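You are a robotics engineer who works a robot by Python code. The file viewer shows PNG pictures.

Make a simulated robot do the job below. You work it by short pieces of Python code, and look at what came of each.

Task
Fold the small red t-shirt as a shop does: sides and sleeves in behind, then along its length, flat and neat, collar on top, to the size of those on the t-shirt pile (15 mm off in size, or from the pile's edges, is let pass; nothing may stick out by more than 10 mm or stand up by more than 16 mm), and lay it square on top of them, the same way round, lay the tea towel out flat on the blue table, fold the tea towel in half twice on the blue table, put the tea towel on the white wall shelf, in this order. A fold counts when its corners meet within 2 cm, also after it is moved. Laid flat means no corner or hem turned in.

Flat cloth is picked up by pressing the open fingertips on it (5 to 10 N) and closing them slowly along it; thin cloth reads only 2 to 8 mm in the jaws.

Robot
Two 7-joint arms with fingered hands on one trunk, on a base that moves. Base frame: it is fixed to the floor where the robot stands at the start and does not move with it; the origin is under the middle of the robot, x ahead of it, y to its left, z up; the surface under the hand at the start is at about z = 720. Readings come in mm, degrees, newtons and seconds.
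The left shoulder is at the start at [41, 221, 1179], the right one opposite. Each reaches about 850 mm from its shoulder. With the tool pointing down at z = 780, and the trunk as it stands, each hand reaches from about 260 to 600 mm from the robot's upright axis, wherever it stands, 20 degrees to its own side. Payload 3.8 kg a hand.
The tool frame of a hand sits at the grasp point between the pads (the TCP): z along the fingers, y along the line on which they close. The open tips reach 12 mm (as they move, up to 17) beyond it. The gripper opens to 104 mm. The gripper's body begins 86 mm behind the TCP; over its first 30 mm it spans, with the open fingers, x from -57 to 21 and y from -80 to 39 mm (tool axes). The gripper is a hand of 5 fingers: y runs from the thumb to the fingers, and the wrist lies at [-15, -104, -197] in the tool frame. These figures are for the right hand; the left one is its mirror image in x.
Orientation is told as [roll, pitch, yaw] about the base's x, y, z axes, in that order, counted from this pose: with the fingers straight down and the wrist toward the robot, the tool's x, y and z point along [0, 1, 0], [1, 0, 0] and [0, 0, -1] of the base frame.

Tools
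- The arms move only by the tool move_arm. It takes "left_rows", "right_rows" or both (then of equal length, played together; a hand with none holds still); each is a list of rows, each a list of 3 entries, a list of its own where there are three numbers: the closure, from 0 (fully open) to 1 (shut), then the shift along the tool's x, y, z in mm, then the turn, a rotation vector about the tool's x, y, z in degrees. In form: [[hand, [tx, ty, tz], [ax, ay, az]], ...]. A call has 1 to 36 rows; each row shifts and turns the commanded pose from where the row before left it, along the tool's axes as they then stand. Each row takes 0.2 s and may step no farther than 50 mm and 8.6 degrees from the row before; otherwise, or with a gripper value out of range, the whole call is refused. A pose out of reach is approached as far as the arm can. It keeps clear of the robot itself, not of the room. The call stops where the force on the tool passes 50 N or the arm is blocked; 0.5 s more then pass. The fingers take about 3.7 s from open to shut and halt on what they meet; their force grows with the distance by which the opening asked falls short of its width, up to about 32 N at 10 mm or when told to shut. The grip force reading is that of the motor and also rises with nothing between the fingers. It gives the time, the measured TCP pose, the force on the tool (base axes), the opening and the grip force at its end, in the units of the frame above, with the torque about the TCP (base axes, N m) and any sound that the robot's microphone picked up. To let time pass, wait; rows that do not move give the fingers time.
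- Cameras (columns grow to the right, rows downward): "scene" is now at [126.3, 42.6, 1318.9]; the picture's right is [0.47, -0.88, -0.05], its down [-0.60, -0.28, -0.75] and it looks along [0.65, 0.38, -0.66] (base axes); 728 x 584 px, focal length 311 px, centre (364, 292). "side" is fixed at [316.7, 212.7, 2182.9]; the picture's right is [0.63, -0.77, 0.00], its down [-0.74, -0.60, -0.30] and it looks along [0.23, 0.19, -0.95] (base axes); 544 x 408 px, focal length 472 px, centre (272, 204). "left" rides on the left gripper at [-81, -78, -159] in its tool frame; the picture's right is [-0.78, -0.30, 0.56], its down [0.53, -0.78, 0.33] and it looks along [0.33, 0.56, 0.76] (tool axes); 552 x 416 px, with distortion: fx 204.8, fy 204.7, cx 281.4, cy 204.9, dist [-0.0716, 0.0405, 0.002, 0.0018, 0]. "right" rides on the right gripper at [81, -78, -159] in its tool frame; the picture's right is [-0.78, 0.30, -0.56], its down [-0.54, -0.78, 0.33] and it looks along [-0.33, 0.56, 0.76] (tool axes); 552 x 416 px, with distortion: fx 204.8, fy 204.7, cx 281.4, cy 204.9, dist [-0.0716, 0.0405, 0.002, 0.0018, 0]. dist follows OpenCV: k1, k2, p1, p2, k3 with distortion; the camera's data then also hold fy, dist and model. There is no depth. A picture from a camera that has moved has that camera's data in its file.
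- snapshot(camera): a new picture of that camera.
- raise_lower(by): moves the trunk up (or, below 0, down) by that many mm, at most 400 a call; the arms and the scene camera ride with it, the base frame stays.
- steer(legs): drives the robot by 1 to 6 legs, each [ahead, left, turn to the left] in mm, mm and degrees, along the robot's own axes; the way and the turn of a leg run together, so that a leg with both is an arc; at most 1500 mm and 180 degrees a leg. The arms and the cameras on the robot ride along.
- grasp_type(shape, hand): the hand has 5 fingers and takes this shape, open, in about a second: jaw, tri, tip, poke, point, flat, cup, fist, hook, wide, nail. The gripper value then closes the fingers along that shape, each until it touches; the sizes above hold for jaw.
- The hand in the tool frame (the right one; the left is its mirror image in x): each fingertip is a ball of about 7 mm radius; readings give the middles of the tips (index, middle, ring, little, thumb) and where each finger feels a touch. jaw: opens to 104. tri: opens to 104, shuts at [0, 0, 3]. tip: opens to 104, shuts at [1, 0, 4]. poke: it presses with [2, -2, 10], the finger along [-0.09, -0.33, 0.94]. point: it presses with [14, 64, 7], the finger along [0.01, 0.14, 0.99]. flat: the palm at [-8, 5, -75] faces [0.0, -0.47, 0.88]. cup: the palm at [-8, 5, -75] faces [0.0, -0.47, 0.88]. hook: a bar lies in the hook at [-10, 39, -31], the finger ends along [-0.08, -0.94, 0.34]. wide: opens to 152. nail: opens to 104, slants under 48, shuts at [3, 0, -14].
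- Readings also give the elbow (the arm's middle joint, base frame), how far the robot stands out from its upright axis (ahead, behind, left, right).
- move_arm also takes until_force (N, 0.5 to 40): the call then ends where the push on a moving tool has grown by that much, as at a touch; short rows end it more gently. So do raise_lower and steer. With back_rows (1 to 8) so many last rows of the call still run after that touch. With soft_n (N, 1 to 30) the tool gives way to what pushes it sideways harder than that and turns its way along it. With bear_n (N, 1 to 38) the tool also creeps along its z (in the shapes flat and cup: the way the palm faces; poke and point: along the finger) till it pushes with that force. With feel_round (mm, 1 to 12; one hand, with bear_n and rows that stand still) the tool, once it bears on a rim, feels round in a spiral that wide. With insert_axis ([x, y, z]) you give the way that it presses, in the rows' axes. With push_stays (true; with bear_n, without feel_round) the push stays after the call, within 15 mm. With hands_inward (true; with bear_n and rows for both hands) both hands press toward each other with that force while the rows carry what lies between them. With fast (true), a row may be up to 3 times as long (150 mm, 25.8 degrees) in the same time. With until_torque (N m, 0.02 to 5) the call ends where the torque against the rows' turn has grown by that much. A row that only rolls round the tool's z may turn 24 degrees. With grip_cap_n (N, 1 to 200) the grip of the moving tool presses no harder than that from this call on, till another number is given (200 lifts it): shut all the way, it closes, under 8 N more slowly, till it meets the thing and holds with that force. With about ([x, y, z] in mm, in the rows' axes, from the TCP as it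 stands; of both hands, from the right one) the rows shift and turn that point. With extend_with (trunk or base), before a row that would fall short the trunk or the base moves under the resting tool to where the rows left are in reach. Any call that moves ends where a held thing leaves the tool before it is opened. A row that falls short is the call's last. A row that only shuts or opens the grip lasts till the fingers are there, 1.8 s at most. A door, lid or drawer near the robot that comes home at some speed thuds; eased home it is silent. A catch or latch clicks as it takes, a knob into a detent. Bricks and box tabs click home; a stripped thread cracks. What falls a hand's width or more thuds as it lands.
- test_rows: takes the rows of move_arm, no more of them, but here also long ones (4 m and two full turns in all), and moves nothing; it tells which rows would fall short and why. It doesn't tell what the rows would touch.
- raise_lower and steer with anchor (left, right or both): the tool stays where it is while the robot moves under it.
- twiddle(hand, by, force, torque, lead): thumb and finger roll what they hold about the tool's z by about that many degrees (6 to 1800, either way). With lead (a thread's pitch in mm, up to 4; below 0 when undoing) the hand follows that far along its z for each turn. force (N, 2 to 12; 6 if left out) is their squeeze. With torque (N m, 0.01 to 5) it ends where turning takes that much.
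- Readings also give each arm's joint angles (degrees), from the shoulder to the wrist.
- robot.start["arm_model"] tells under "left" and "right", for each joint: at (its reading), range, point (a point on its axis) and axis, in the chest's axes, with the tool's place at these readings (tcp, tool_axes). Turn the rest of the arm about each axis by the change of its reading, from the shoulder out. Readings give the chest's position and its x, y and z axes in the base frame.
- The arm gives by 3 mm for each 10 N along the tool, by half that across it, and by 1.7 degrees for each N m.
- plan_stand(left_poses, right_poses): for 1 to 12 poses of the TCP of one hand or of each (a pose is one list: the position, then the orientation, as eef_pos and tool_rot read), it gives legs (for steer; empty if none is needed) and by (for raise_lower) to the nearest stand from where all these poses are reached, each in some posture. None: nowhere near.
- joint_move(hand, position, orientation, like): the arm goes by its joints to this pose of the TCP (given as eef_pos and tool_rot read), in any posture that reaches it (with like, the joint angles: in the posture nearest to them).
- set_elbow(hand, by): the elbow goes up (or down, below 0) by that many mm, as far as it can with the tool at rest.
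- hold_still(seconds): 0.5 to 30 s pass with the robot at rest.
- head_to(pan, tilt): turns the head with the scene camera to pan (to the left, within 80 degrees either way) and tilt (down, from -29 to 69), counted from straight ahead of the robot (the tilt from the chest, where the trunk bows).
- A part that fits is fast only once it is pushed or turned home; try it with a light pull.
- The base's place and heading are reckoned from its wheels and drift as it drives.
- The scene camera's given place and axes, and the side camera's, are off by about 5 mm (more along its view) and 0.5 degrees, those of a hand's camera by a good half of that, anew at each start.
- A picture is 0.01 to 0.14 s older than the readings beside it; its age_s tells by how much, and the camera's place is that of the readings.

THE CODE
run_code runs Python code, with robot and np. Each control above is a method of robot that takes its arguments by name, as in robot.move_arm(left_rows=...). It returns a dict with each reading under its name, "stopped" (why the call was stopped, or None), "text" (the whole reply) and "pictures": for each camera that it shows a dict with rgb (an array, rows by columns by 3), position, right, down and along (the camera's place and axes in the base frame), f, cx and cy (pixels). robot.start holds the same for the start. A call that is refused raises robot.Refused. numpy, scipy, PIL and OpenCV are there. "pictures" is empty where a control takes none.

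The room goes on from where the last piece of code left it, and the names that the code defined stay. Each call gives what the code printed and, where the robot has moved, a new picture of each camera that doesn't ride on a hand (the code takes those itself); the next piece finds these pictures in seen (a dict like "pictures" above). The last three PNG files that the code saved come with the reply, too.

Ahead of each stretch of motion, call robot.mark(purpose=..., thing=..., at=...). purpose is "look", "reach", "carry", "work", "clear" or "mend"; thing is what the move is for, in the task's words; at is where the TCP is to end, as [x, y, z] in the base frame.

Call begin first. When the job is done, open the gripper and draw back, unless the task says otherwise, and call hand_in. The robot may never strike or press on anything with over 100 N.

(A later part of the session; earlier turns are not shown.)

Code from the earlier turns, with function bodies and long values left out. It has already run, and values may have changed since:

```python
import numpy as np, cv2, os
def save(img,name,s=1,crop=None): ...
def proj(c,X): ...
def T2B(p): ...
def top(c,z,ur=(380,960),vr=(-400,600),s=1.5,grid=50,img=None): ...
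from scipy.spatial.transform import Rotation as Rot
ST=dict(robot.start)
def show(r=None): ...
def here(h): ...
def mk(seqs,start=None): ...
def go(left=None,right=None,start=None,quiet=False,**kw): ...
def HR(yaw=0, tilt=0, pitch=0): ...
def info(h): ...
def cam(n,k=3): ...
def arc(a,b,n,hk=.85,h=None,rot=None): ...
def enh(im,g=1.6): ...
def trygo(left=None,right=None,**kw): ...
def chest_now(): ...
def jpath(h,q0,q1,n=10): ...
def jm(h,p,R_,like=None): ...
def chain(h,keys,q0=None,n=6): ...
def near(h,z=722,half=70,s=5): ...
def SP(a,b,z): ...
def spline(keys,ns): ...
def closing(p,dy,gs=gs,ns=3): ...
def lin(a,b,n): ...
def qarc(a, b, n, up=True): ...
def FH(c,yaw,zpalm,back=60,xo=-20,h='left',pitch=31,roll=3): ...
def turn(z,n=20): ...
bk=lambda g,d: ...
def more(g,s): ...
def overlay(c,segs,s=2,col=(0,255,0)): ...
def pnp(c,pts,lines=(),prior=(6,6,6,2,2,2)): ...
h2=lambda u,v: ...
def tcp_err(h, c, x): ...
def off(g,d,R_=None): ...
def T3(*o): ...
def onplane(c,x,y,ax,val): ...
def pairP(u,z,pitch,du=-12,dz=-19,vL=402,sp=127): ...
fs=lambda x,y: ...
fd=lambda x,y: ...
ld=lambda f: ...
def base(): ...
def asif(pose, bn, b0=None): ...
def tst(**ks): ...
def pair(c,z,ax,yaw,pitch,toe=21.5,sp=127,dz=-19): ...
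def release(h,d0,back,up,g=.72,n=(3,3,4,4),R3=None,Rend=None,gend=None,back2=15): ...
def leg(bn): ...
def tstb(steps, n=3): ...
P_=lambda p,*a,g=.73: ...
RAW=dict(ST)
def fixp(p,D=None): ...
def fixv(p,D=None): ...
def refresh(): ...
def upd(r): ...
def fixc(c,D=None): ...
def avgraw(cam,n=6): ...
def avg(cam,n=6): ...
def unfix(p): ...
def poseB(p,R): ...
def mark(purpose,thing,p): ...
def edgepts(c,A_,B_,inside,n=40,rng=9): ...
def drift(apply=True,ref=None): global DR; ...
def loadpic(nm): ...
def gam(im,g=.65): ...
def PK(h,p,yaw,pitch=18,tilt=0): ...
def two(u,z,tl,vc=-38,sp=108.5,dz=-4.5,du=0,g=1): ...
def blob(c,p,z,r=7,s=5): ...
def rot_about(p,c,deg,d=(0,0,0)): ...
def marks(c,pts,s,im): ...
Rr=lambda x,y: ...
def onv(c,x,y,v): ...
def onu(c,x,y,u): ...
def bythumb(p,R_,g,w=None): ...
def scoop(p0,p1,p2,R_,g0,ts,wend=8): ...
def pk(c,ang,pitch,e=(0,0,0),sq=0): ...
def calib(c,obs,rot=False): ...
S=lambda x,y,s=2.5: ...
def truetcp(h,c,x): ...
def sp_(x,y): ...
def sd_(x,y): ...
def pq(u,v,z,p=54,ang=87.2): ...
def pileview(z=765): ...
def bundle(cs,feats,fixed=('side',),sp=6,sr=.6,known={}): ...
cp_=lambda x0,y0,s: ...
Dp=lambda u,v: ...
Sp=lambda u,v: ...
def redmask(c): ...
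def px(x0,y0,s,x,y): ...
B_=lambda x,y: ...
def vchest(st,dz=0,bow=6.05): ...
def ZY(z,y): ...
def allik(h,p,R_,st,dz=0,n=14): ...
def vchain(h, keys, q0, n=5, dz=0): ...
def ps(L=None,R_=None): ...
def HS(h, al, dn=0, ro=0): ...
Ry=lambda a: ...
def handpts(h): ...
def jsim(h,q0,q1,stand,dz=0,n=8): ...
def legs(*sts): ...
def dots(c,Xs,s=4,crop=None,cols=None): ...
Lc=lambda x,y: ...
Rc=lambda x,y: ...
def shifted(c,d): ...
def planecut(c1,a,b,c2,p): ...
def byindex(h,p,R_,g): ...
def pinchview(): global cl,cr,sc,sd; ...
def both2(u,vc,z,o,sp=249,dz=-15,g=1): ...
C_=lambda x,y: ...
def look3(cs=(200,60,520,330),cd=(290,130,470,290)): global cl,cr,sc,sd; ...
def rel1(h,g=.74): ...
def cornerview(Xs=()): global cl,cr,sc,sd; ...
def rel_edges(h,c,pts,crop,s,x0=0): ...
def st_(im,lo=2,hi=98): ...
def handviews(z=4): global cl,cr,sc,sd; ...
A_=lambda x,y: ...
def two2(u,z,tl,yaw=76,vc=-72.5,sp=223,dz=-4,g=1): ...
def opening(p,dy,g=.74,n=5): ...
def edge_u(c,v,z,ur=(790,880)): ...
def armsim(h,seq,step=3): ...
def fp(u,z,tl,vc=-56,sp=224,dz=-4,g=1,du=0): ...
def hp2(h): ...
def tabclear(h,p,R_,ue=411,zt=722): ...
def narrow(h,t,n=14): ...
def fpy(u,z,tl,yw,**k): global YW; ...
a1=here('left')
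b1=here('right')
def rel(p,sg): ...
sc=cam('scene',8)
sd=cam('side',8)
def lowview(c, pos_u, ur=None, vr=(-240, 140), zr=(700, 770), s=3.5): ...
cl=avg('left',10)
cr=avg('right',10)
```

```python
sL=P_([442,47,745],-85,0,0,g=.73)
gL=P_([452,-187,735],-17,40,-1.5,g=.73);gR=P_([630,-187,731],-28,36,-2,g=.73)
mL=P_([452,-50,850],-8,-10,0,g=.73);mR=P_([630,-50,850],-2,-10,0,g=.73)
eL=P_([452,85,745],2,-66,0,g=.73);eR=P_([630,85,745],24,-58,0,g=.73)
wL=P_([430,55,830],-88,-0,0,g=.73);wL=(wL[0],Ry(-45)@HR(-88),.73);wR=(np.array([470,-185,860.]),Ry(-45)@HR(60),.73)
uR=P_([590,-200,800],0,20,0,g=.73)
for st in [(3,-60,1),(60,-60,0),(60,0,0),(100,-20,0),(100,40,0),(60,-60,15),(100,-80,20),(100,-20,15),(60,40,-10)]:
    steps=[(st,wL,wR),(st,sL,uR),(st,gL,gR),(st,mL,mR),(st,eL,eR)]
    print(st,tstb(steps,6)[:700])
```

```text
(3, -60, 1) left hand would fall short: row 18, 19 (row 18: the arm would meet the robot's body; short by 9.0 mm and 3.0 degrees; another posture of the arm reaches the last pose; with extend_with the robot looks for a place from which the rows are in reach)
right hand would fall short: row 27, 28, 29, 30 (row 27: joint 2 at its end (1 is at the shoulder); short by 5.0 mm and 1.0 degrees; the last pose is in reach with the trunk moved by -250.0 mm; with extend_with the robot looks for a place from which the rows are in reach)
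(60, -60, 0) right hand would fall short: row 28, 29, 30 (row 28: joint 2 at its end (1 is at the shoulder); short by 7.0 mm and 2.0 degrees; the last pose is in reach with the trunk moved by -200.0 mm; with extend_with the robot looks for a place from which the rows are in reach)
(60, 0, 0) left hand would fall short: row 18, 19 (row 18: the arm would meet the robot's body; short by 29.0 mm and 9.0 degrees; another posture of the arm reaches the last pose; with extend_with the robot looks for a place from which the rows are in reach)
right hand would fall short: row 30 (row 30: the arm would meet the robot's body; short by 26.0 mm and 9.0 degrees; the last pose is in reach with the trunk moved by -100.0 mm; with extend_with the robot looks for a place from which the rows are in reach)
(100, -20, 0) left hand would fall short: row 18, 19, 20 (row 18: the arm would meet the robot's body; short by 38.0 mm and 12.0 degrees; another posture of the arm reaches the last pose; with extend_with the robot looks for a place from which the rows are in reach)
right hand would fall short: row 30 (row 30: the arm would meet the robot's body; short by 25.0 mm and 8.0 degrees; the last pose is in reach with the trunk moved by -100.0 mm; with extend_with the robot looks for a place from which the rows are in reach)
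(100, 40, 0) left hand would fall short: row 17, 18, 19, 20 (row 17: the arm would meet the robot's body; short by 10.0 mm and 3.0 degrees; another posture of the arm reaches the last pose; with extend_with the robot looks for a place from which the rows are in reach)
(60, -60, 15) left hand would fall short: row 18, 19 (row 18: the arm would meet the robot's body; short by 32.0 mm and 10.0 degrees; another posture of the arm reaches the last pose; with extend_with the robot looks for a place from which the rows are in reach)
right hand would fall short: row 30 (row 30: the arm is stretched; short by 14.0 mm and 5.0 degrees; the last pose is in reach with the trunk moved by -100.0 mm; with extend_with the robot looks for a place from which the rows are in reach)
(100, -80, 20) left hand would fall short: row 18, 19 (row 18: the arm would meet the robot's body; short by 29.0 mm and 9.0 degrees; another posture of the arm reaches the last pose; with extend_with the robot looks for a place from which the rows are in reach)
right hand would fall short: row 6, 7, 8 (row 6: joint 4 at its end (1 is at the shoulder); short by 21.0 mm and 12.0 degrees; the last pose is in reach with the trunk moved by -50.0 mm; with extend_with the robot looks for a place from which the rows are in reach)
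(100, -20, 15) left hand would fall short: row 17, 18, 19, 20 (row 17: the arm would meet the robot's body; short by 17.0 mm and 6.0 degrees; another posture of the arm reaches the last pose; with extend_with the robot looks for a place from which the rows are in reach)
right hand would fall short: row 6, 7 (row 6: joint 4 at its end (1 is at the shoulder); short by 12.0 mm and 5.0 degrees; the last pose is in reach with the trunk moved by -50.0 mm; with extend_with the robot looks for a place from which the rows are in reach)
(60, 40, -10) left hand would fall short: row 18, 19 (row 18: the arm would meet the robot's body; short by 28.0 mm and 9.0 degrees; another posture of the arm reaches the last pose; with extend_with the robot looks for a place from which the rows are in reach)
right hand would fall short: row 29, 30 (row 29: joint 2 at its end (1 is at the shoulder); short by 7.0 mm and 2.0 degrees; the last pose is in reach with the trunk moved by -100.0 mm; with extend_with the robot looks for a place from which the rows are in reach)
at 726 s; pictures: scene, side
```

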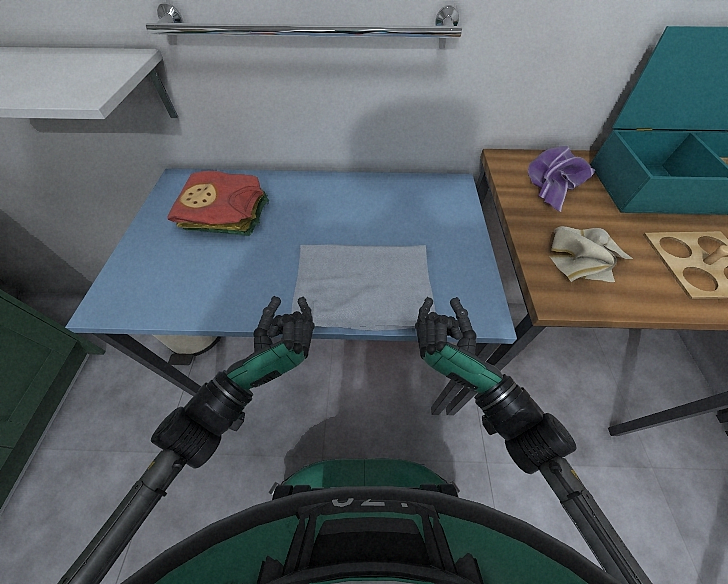

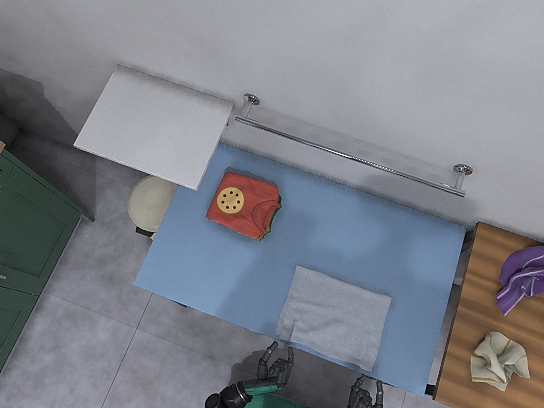

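```python
def f2(v,z,tl,uL=452,uR=630,yL=None,yR=None,g=1,dz=0,dv=0):
    t=np.clip((38-tl)/100,0,1)
    yL=-17+19*t if yL is None else yL;yR=-28+50*t if yR is None else yR
    return P_([uL,v+dv/2,z+dz/2],yL,tl,0,g=g),P_([uR,v-dv/2,z-dz/2],yR,tl if tl>-50 else -50+(tl+50)*.5,0,g=g)
for A,dv in [((60,-60,0),110),((60,-60,0),140),((80,-70,0),130),((100,-70,0),130),((70,-90,0),150),((90,-90,0),150)]:
    B=(A[0],A[1]+dv,A[2])
    steps=[(A,wL,wR),(A,sL,uR),(A,gL,gR),(A,*f2(-140,810,5,g=.73)),(B,*f2(-140+dv,810,5,g=.73)),(B,*f2(55,780,-40,g=.73)),(B,*f2(85,745,-68,g=.73))]
    print(A,dv,tstb(steps,5)[:500])
```

```text
(60, -60, 0) 110 left hand would fall short: row 15 (row 15: the arm would meet the robot's body; short by 19.0 mm and 6.0 degrees; another posture of the arm reaches the last pose; with extend_with the robot looks for a place from which the rows are in reach)
(60, -60, 0) 140 left hand would fall short: row 15 (row 15: the arm would meet the robot's body; short by 19.0 mm and 6.0 degrees; another posture of the arm reaches the last pose; with extend_with the robot looks for a place from which the rows are in reach)
(80, -70, 0) 130 left hand would fall short: row 15 (row 15: the arm would meet the robot's body; short by 18.0 mm and 6.0 degrees; another posture of the arm reaches the last pose; with extend_with the robot looks for a place from which the rows are in reach)
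(100, -70, 0) 130 left hand would fall short: row 15 (row 15: the arm would meet the robot's body; short by 16.0 mm and 5.0 degrees; another posture of the arm reaches the last pose; with extend_with the robot looks for a place from which the rows are in reach)
(70, -90, 0) 150 every row is in reach
(90, -90, 0) 150 every row is in reach
at 726 s; pictures: scene, side
```

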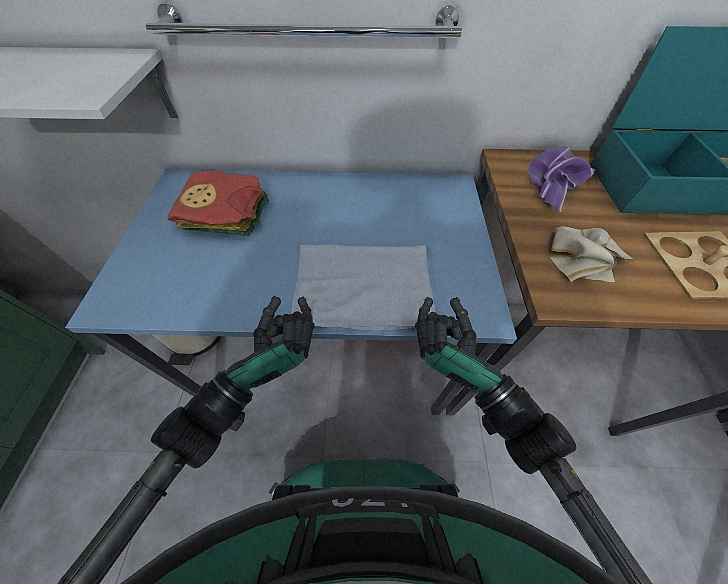

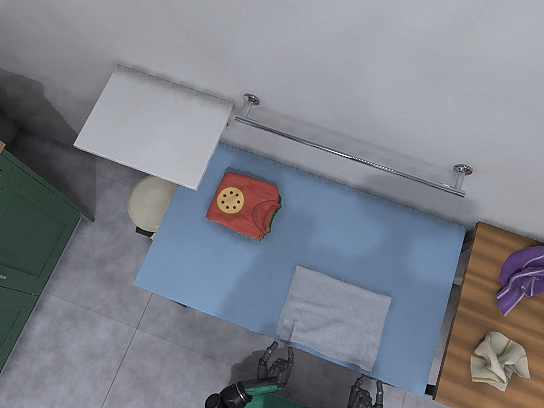

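```python
A=(80,-110,0)
r=upd(robot.steer(legs=[leg(A)]));print(r['stopped']);drift();print(base())
a=here('left');b=here('right')
sL=P_([441,47,746],-88,0,0,g=.73)
wL=(np.array([445,45,820.]),Ry(-40)@HR(-88),.73);wR=(np.array([520,-205,850.]),Ry(-45)@HR(55),.73)
uR=P_([600,-200,800],-10,25,0,g=.73)
L=spline([a,wL,sL],[8,7]);R_=spline([b,wR,uR],[7,10]);L+= [L[-1]]*2
r=trygo(L,R_)
cl=avg('left',6);sc=cam('scene',6);sd=cam('side',6)
save(enh(cl['rgb']),'a.png',5,(200,130,440,330))
save(np.hstack([enh(top(c,724,(380,560),(-40,160),3.5,20),1.2) for c in (sc,sd)]),'b.png')
```

```text
None
drift [-6.93 -6.26 -0.57] n 111 mad 2.74
[  82.65151848 -113.26891172    0.62791661]
Traceback (most recent call last):
  File "code289", line 8, in <module>
    r=trygo(L,R_)
  File "code22", line 16, in trygo
    return go(left,right,**kw)
  File "code9", line 28, in go
    r=upd(robot.move_arm(**mk(seqs,start),**kw))
          ~~~~~~~~~~~~~~^^^^^^^^^^^^^^^^^^^^^^^
Refused: row 1 steps farther than a row can; nothing moved
at 728 s; pictures: scene, side
```

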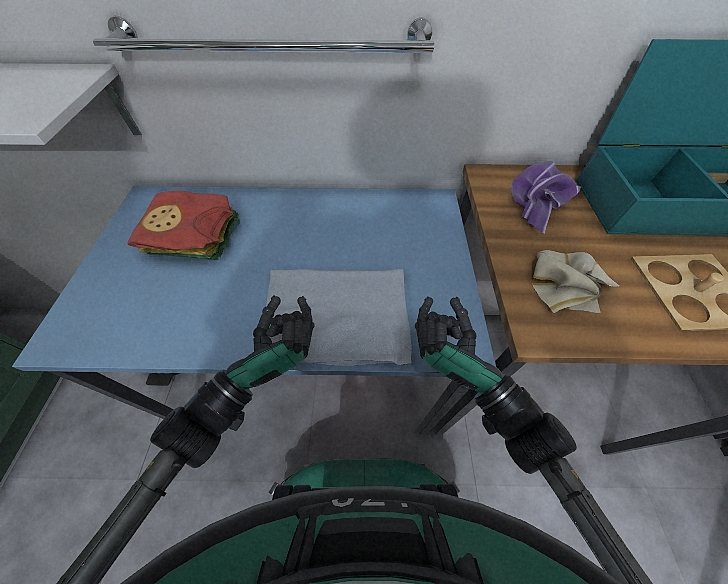

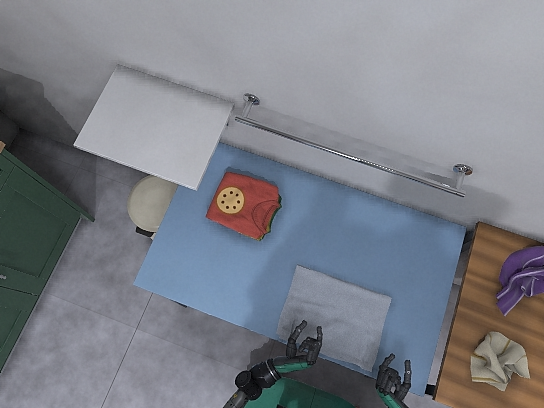

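```python
def boxd(X,lo,hi):
    d=np.maximum(np.maximum(np.array(lo)-X,X-np.array(hi)),0);return np.linalg.norm(d,axis=-1)
BOX={'wood':((400,-1500,700),(970,-350,822)),'rag':((485,-600,820),(640,-415,875)),'pile':((672,205,720),(868,430,790)),'shelf':((695,410,998),(970,780,1020)),'rail':((885,-330,1066),(970,400,1092)),'wall':((963,-2000,0),(1200,2000,2500))}
def clear(h,seq,skip=()):
    P=hp2(h);o={}
    for n,(lo,hi) in BOX.items():
        best=(1e9,)
        for i,(p,R_,g) in enumerate(seq):
            X=p+P[:,:3]@R_.T;d=boxd(X,lo,hi)-P[:,3];j=d.argmin()
            if d[j]<best[0]: best=(round(d[j]),i,int(j))
        if best[0]<80:o[n]=best
    o['table']=min((tabclear(h,p,R_)[0],i,tabclear(h,p,R_)[1]) for i,(p,R_,g) in enumerate(seq))
    return o
def maxstep(a,seq):
    s=[a]+seq
    return round(max(np.linalg.norm(y[0]-x[0]) for x,y in zip(s,s[1:])),1),round(max(np.degrees(Rot.from_matrix(x[1].T@y[1]).magnitude()) for x,y in zip(s,s[1:])),1)
a=here('left');b=here('right')
L=spline([a,wL,sL],[9,9]);R_=spline([b,wR,uR],[9,9])
print(maxstep(a,L),maxstep(b,R_),clear('left',L),clear('right',R_))
armsim('right',R_)
```

```text
(np.float64(10.3), np.float64(6.6)) (np.float64(13.2), np.float64(9.6)) {'table': (12, 17, 0)} {'wood': (56, 0, 8), 'table': (66, 17, 0)}
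    [ 477. -226.  860.] [-32.  25. -14. 126. -33.   9. -33.] e 0 elb [ -18. -452.  954.] wr [ 274. -316.  885.]
    [ 498. -213.  856.] [-21.  35. -22. 130. -19. -12. -19.] e 0 elb [  38. -493.  952.] wr [ 303. -301.  924.]
    [ 520. -205.  850.] [ -7.  42. -27. 129.   2. -26.  -9.] e 0 elb [  99. -516.  956.] wr [ 347. -299.  956.]
    [ 549. -203.  835.] [ -3.  27. -23. 124.   6. -41.   2.] e 0 elb [ 108. -452.  916.] wr [ 384. -279.  966.]
    [ 581. -201.  814.] [  3.  13. -17. 115.   8. -54.  15.] e 0 elb [ 136. -387.  895.] wr [ 435. -271.  969.]
    [ 600. -200.  800.] [  9.   2. -10. 106.   9. -66.  29.] e 0 elb [ 166. -336.  893.] wr [ 480. -277.  972.]
at 728 s; pictures: none, as the robot has not moved
```

```python
L=spline([a,wL,sL],[10,10]);R_=spline([b,wR,uR],[9,11]);print(maxstep(a,L),maxstep(b,R_))
r=trygo(L,R_)
cl=avg('left',6);sc=cam('scene',6);sd=cam('side',6)
save(enh(cl['rgb']),'a.png',5,(200,130,440,330))
save(np.hstack([enh(top(c,724,(380,560),(-40,160),3.5,20),1.2) for c in (sc,sd)]),'b.png')
```

```text
(np.float64(9.2), np.float64(5.9)) (np.float64(10.7), np.float64(7.9))
t 732.2 stopped None
  left T [441.4  46.1 745. ] rpyT [ -0.1   0.1 -88. ] F [0.3 0.2 0.1] w 27.3 gf 0.0 q [ 32.  59. -56. 108.  87. -53. -59.] elb [ 207.  349. 1037.]
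  right T [ 600.7 -200.4  798.9] rpyT [ 25.2   0.2 -10.1] F [0.3 0.1 0.8] w 25.7 gf 0.1 q [ 12.  13. -18. 106.  13. -64.  40.] elb [ 180. -391.  901.]
at 732 s; pictures: scene, side, a.png, b.png
```

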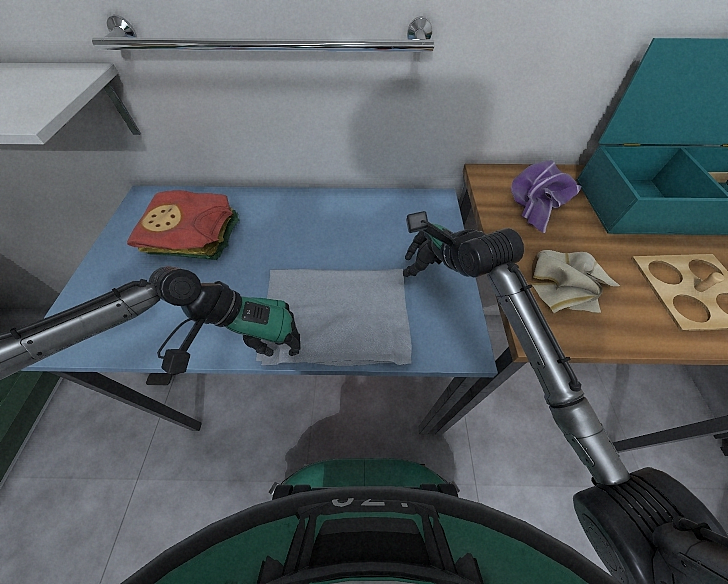

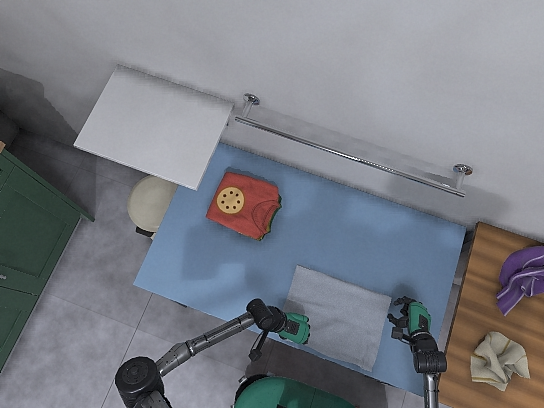

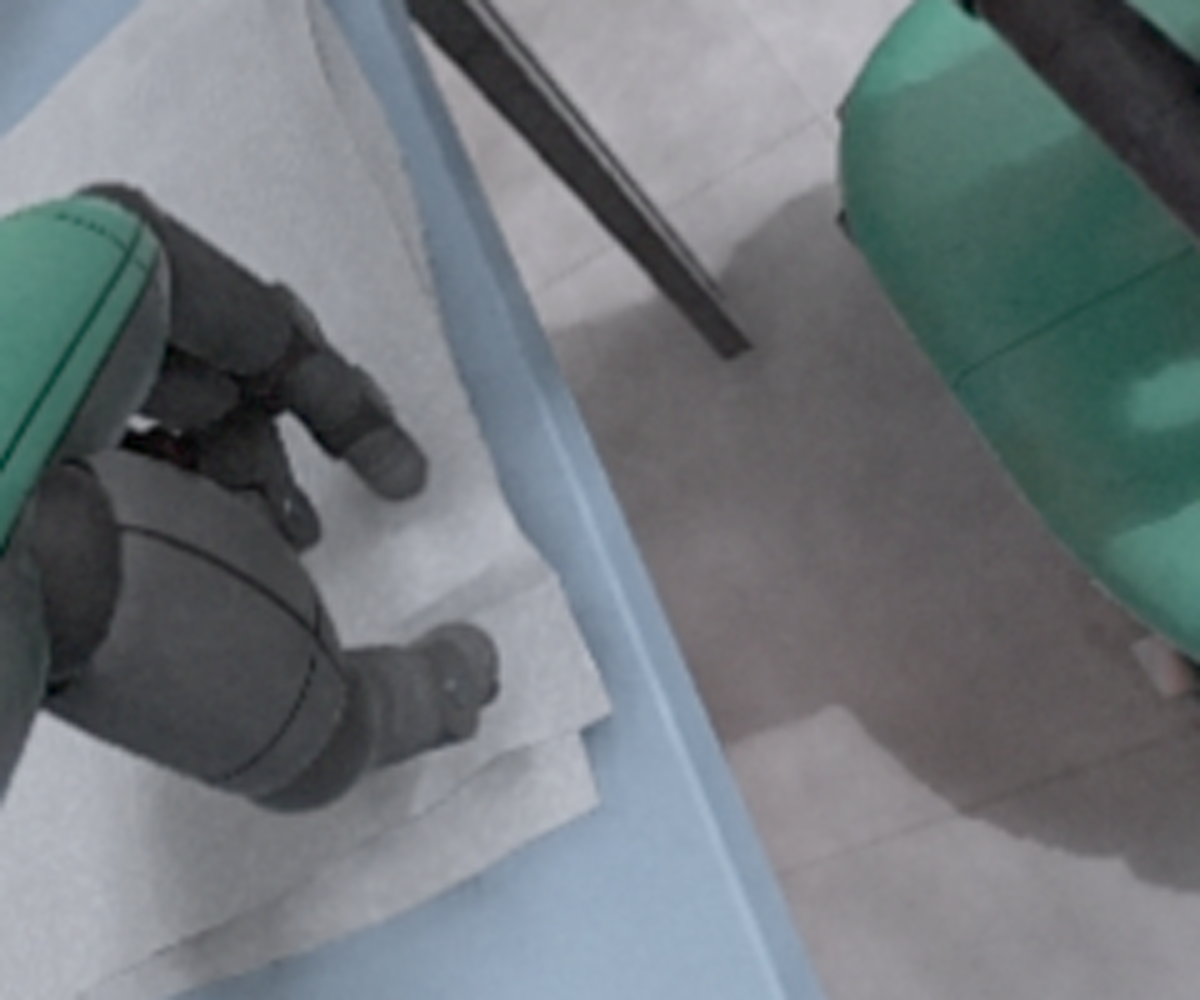

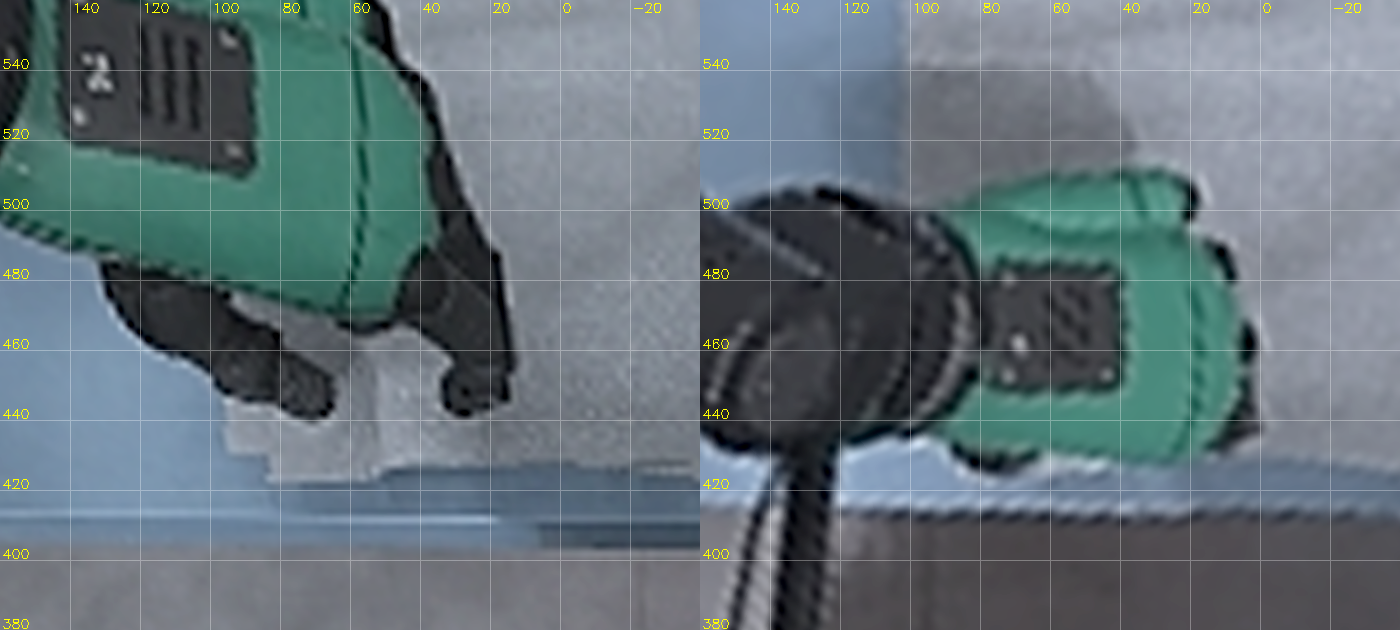

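```python
mark('work','tea towel: spread the left corner flat',[440,53,736])
a=here('left')
p=P_([440,45,736],-90,0,-0.5,g=.73)
go(lin(a,p,3),quiet=True)
a=here('left');go([a]*4,bear_n=4.5,quiet=True);info('left')
a=here('left')
n=6
seq=[(a[0]-a[1][:,1]*7.5*(i+1)/n,a[1],round(.73-.14*(i+1)/n,3)) for i in range(n)]
go(seq+[seq[-1]],bear_n=4.5);info('left')
cl=avg('left',6);sc=cam('scene',6)
save(enh(cl['rgb']),'a.png',5,(200,130,440,330))
save(enh(top(sc,724,(380,560),(-40,160),5,20),1.2),'b.png')
```

```text
left Ftool [ 0.3 -0.2 -4. ] Mtool [-0.151 -0.084  0.011] tips [[0.1, 19.9, 3.3], [-0.5, -21.8, 3.2]] tipz [732.1 732.5] touch None
t 736.2 stopped None
  left T [439.6  52.6 734. ] rpyT [ -0.1   0.4 -90.1] F [ 0.6 -0.3  0.8] w 32.4 gf 5.7 q [ 32.  59. -57. 106.  88. -54. -63.] elb [ 207.  347. 1034.]
  right T [ 600.7 -200.7  800. ] rpyT [ 25.    0.1 -10. ] F [-0.6  0.1  0.5] w 25.7 gf 0.0 q [ 12.  13. -18. 106.  13. -64.  40.] elb [ 180. -391.  901.]
  left Ftool [ 0.6  0.3 -0.8] Mtool [-0.062 -0.096  0.011] tips [[-1.1, 16.7, 2.3], [-1.3, -15.4, 1.4]] tipz [731.6 732.7] touch None
at 737 s; pictures: scene, side, a.png, b.png
```

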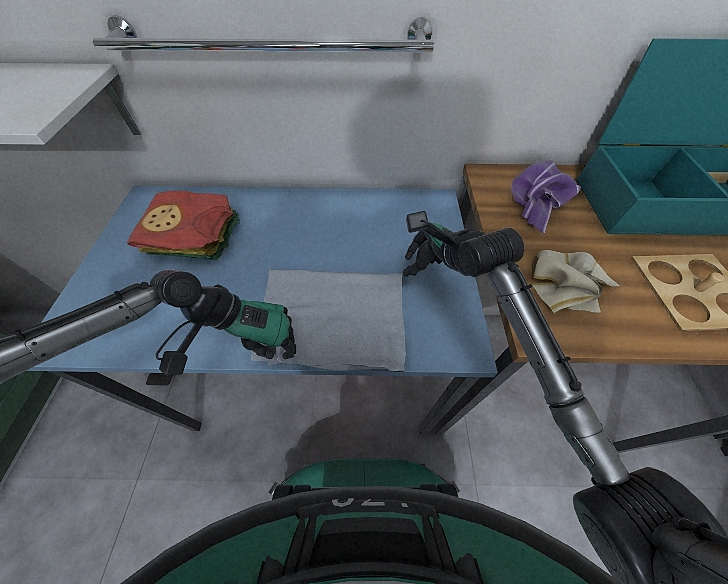

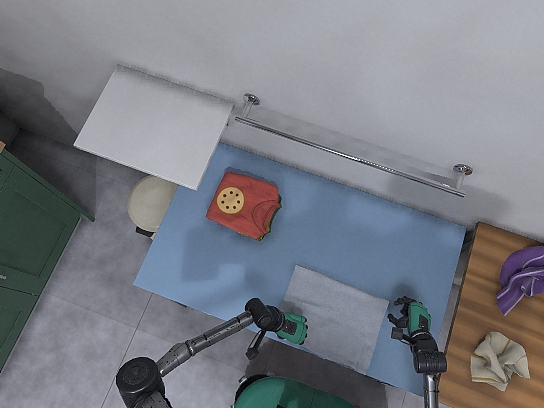

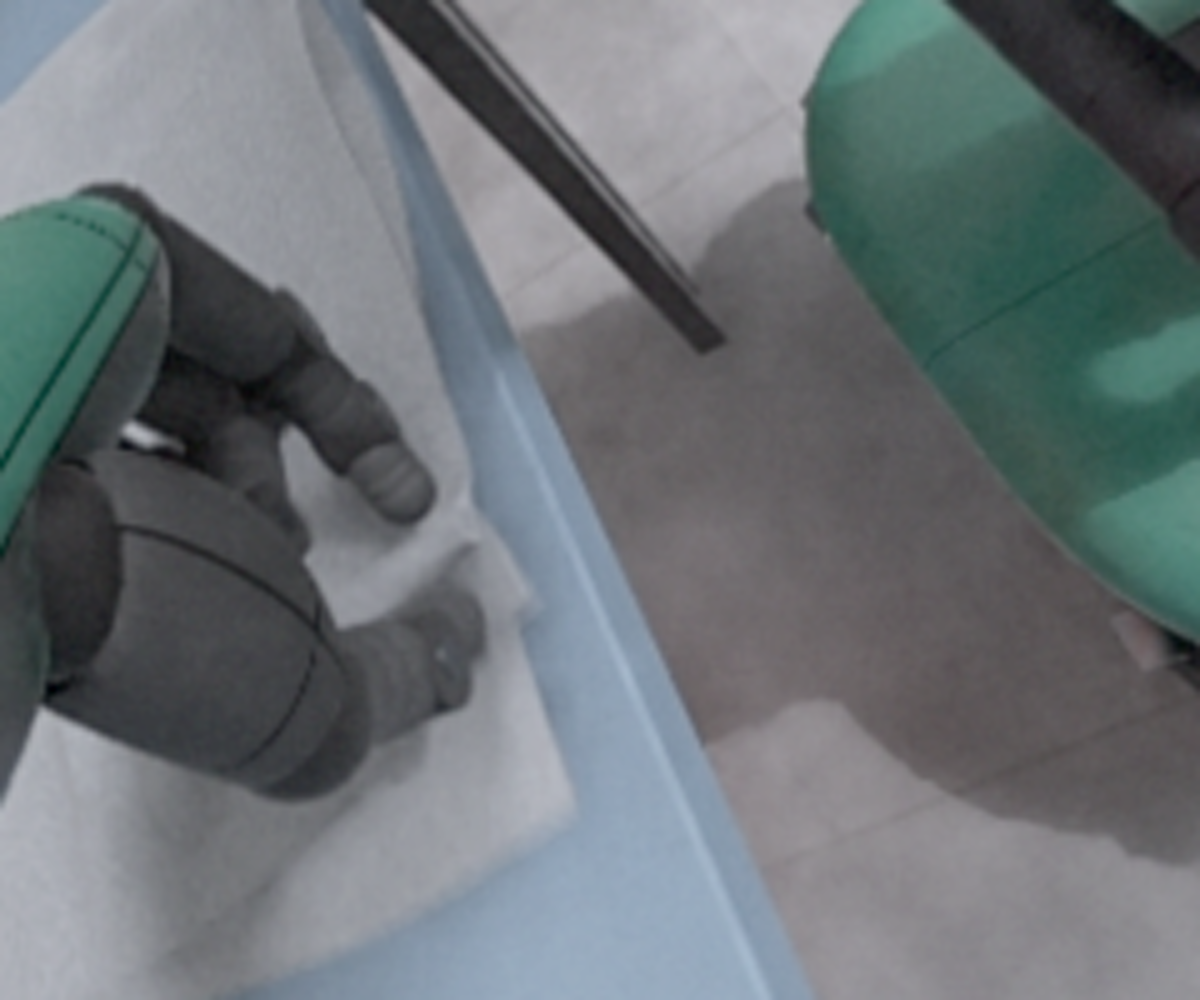

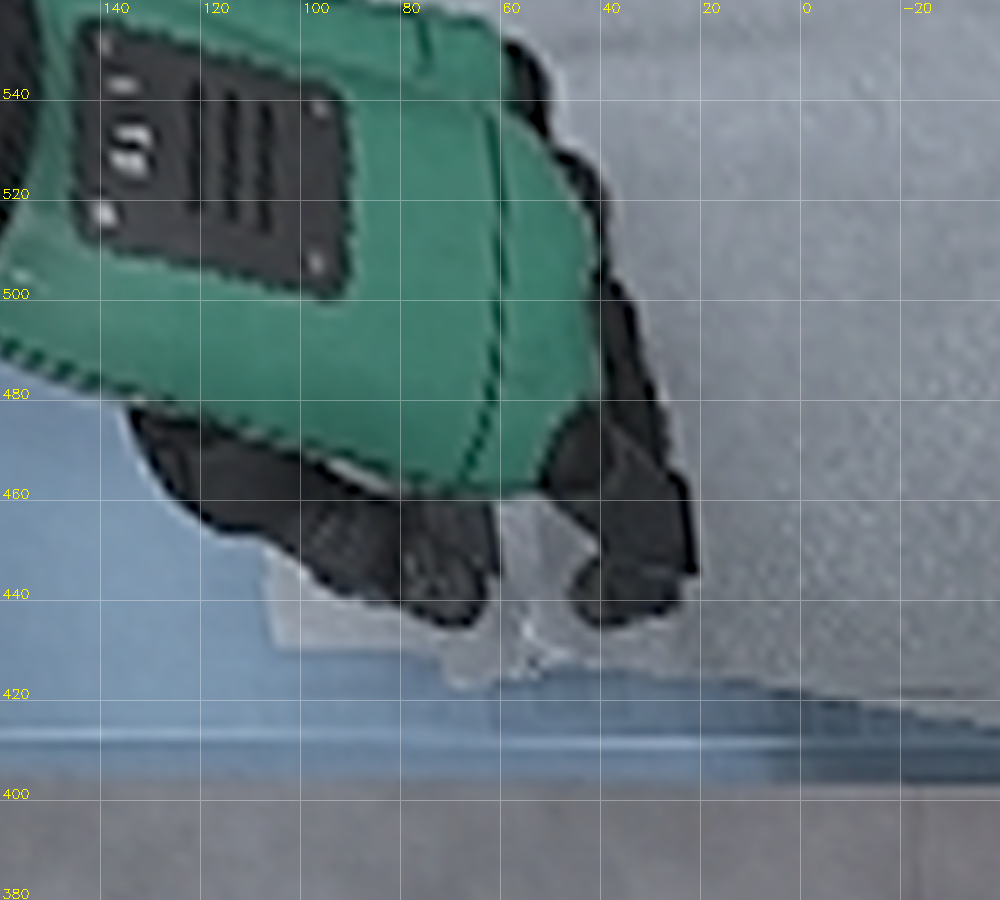

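```python
print(mk({'left':seq+[seq[-1]]},{'left':a}) if True else '')
print(RAW['text'][:1500])
r=upd(robot.hold_still(seconds=0.5));show();info('left')
cl=avg('left',6);sc=cam('scene',6);sd=cam('side',6)
save(enh(cl['rgb']),'a.png',5,(200,130,440,330))
save(enh(top(sc,724,(380,700),(-240,160),3,50),1.2),'b.png')
```

```text
{'left_rows': [[0.707, [1.1841598529646266e-14, -1.2499999999999984, 4.506638118240147e-14], [0.0, 0.0, 0.0]], [0.683, [1.1643182755817841e-14, -1.2499999999999993, -6.86169870922626e-14], [0.0, 0.0, 0.0]], [0.66, [-4.501049394854163e-14, -1.2500000000000056, 4.521556740133548e-14], [0.0, 0.0, 0.0]], [0.637, [1.1643182755817841e-14, -1.2499999999999993, -6.86169870922626e-14], [0.0, 0.0, 0.0]], [0.613, [1.1841598529646266e-14, -1.2499999999999984, 4.506638118240147e-14], [0.0, 0.0, 0.0]], [0.59, [1.1841598529646266e-14, -1.2499999999999984, 4.506638118240147e-14], [0.0, 0.0, 0.0]], [0.59, [0.0, 0.0, 0.0], [0.0, 0.0, 0.0]]]}
time: 736.2
left_eef_pos: [402.4, 205.2, 734.0]
left_tool_rot: [-0.1, 0.4, -70.2]
left_force: [0.7, -0.1, 0.8]
left_moment: [-0.09, 0.07, -0.01]
left_grip_width: 32.4
left_grip_force: 5.7
left_shape: tip
left_fingertips: [[-1.1, 16.7, 2.3], [9.3, -4.2, -50.3], [25.8, -6.8, -58.9], [36.6, -7.8, -64.0], [-1.3, -15.4, 1.4]]
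left_joint angles: [31.8, 58.6, -56.6, 105.9, 88.0, -53.7, -63.1]
left_elbow: [83.2, 402.9, 1033.9]
right_eef_pos: [640.0, 21.8, 800.0]
right_tool_rot: [25.0, 0.1, 9.9]
right_force: [-0.6, -0.1, 0.5]
right_moment: [-0.05, -0.03, -0.05]
right_grip_width: 25.7
right_grip_force: 0.0
right_shape: tip
right_fingertips: [[-0.4, 20.4, 5.1], [-9.4, -3.8, -46.7], [-25.0, -7.4, -55.3], [-37.2, -8.2, -61.9], [1.0, -20.8, 2.8]]
right_joint angles: [12.0, 13.3, -17.6, 106.4, 13.3, -64.1, 40.4]
right_elbow: [309.1, -299.8, 901.0]
left joints allow a turn about the tool's z of: [150.0, -180.0]
trunk travel left (down, up): [-259.0, 198.0]
robot x, y, heading: [123.0, -72.1, 20.5]
stands out: [560.0, 360.0, 540.0, 350.0]
chest position: [120.3, -71.5, 1186.5]
chest axes: [[0.933, 0.3445, -0.1041], [-0.3464, 0.9381, 0.0001], [0.0977, 0.0359, 0.9946]]
head pan, tilt: [-0.1, 49.9]
stops so far: 1
t 737.3 stopped None
  left T [439.9  53.1 735. ] rpyT [ -0.1   0.6 -90.1] F [0.4 0.9 3.7] w 22.6 gf 0.6 q [ 32.  59. -57. 106.  88. -54. -63.] elb [ 207.  347. 1034.]
  right T [ 600.6 -200.4  800.1] rpyT [ 25.    0.1 -10. ] F [-0.5  0.3  0.6] w 25.7 gf 0.0 q [ 12.  13. -18. 106.  13. -64.  40.] elb [ 180. -391.  901.]
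  left Ftool [ 0.4 -0.9 -3.7] Mtool [-0.1   -0.077  0.001] tips [[-0.9, 14.5, 3.6], [0.3, -16.2, 1.9]] tipz [731.2 733.3] touch None
at 737 s; pictures: scene, side, a.png, b.png
```

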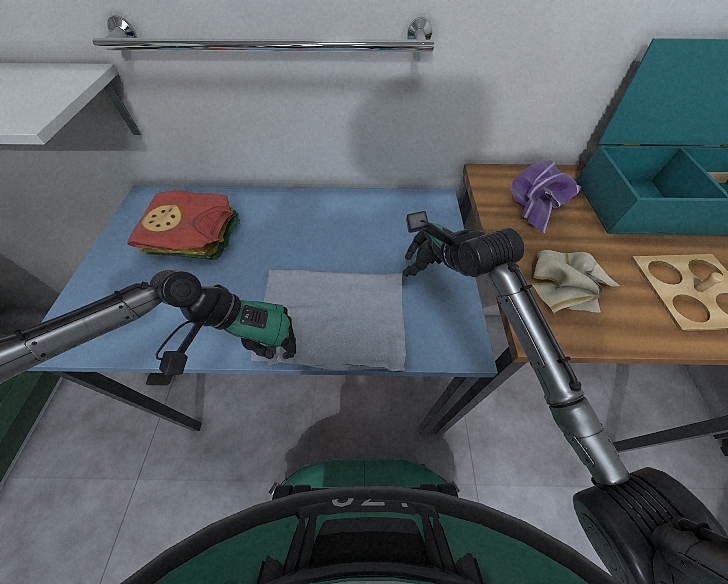

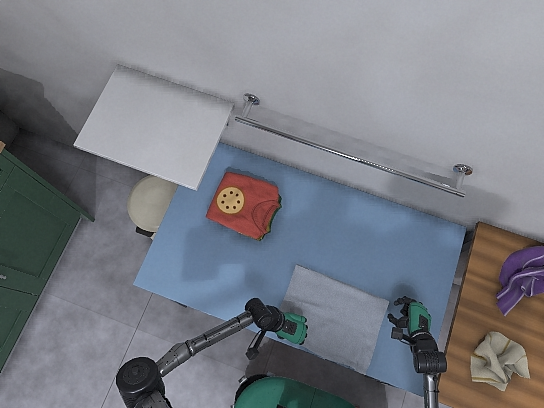

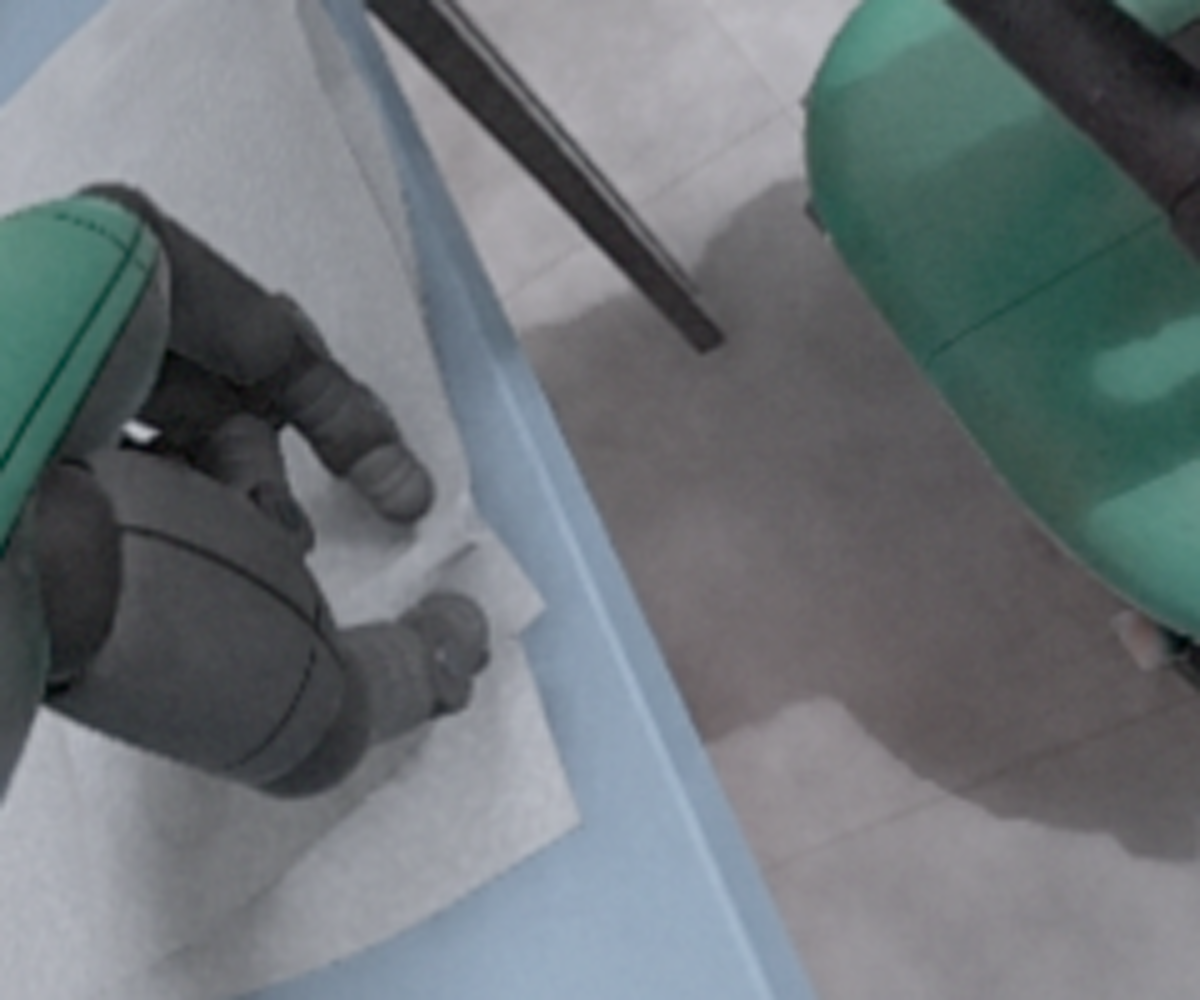

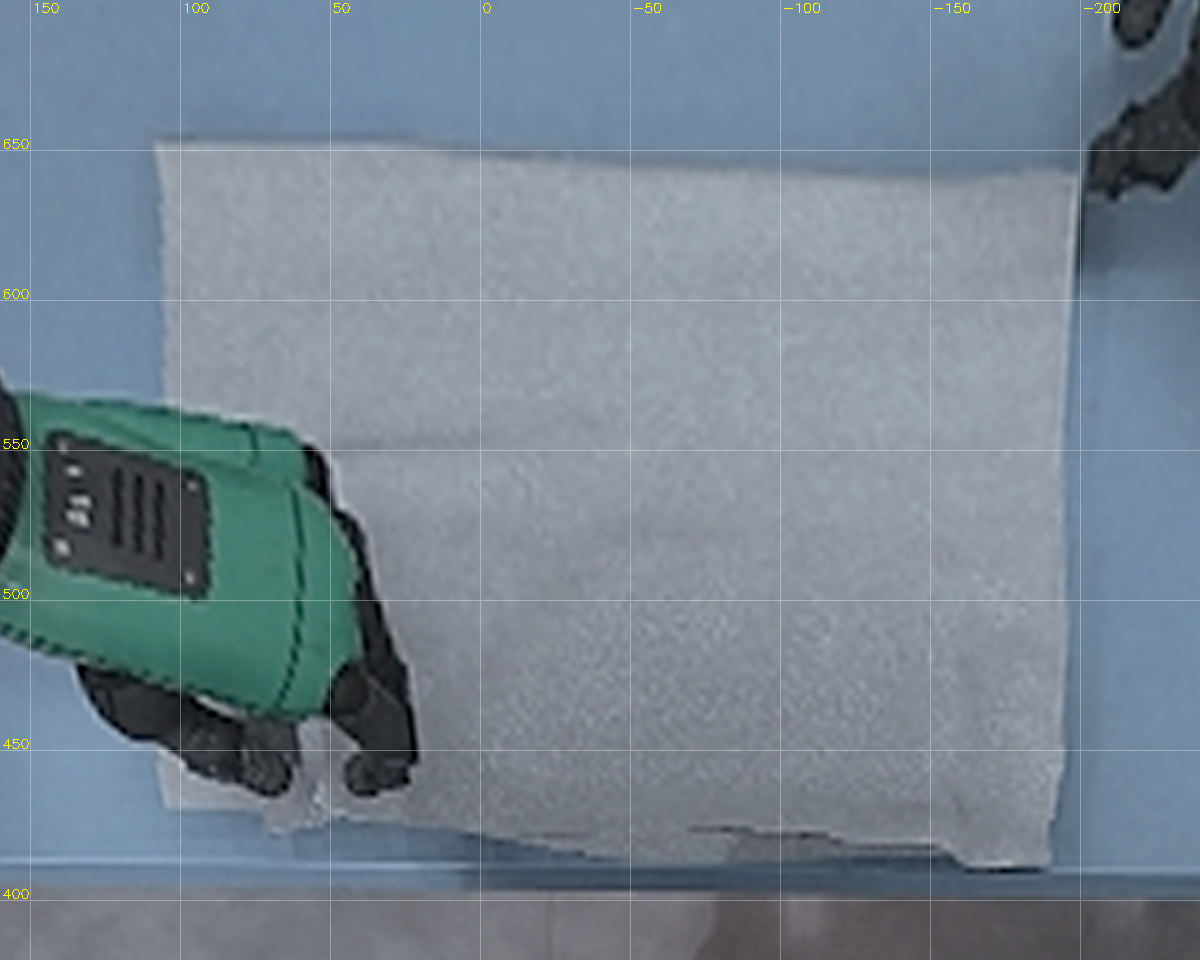

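```python
b=here('right')
pR=P_([442,-72,742],50,0,0,g=.73)
mark('mend','tea towel: pin the near hem',[442,-72,732])
R_=spline([b,P_([470,-100,785],35,6,0,g=.73),pR],[7,4]);print(maxstep(b,R_))
r=trygo(right=R_+lin(pR,off(pR,[0,0,-9]),2))
b=here('right');go(right=[b]*5,bear_n=6,push_stays=True);info('right');info('left')
cl=avg('left',6);sc=cam('scene',6)
save(enh(cl['rgb']),'a.png',5,(200,130,440,330))
save(enh(top(sc,724,(380,700),(-240,160),3,50),1.2),'b.png')
```

```text
(np.float64(29.6), np.float64(6.9))
t 740.2 stopped None
  left T [440.   53.1 735.1] rpyT [ -0.1   0.5 -90.1] F [0.5 0.8 3.3] w 22.2 gf 0.5 q [ 32.  59. -57. 106.  88. -54. -63.] elb [ 206.  347. 1034.]
  right T [442.3 -72.2 732.7] rpyT [ 0.   0.  49.9] F [-0.1  0.3  0.9] w 25.7 gf 0.0 q [ 14.  21. -49. 110.  18. -62.   4.] elb [ 181. -418.  908.]
t 741.7 stopped None
  left T [440.   53.1 735.1] rpyT [  0.    0.5 -90.1] F [0.7 0.7 3.3] w 22.2 gf 0.8 q [ 32.  59. -57. 106.  88. -54. -63.] elb [ 207.  347. 1034.]
  right T [441.8 -71.7 726.8] rpyT [ 0.   0.  49.9] F [-0.2  0.2  5.6] w 26.9 gf 0.1 q [ 14.  21. -49. 109.  18. -61.   3.] elb [ 179. -417.  908.]
  right Ftool [ 0.2  0.  -5.6] Mtool [ 0.203 -0.056  0.02 ] tips [[-0.4, 20.4, 5.1], [0.3, -21.9, 2.1]] tipz [721.7 724.7] touch None
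  left Ftool [ 0.7 -0.7 -3.3] Mtool [-0.094 -0.096  0.011] tips [[-0.9, 14.5, 3.6], [-0.4, -16.8, 1.3]] tipz [731.4 733.9] touch None
at 742 s; pictures: scene, side, a.png, b.png
```

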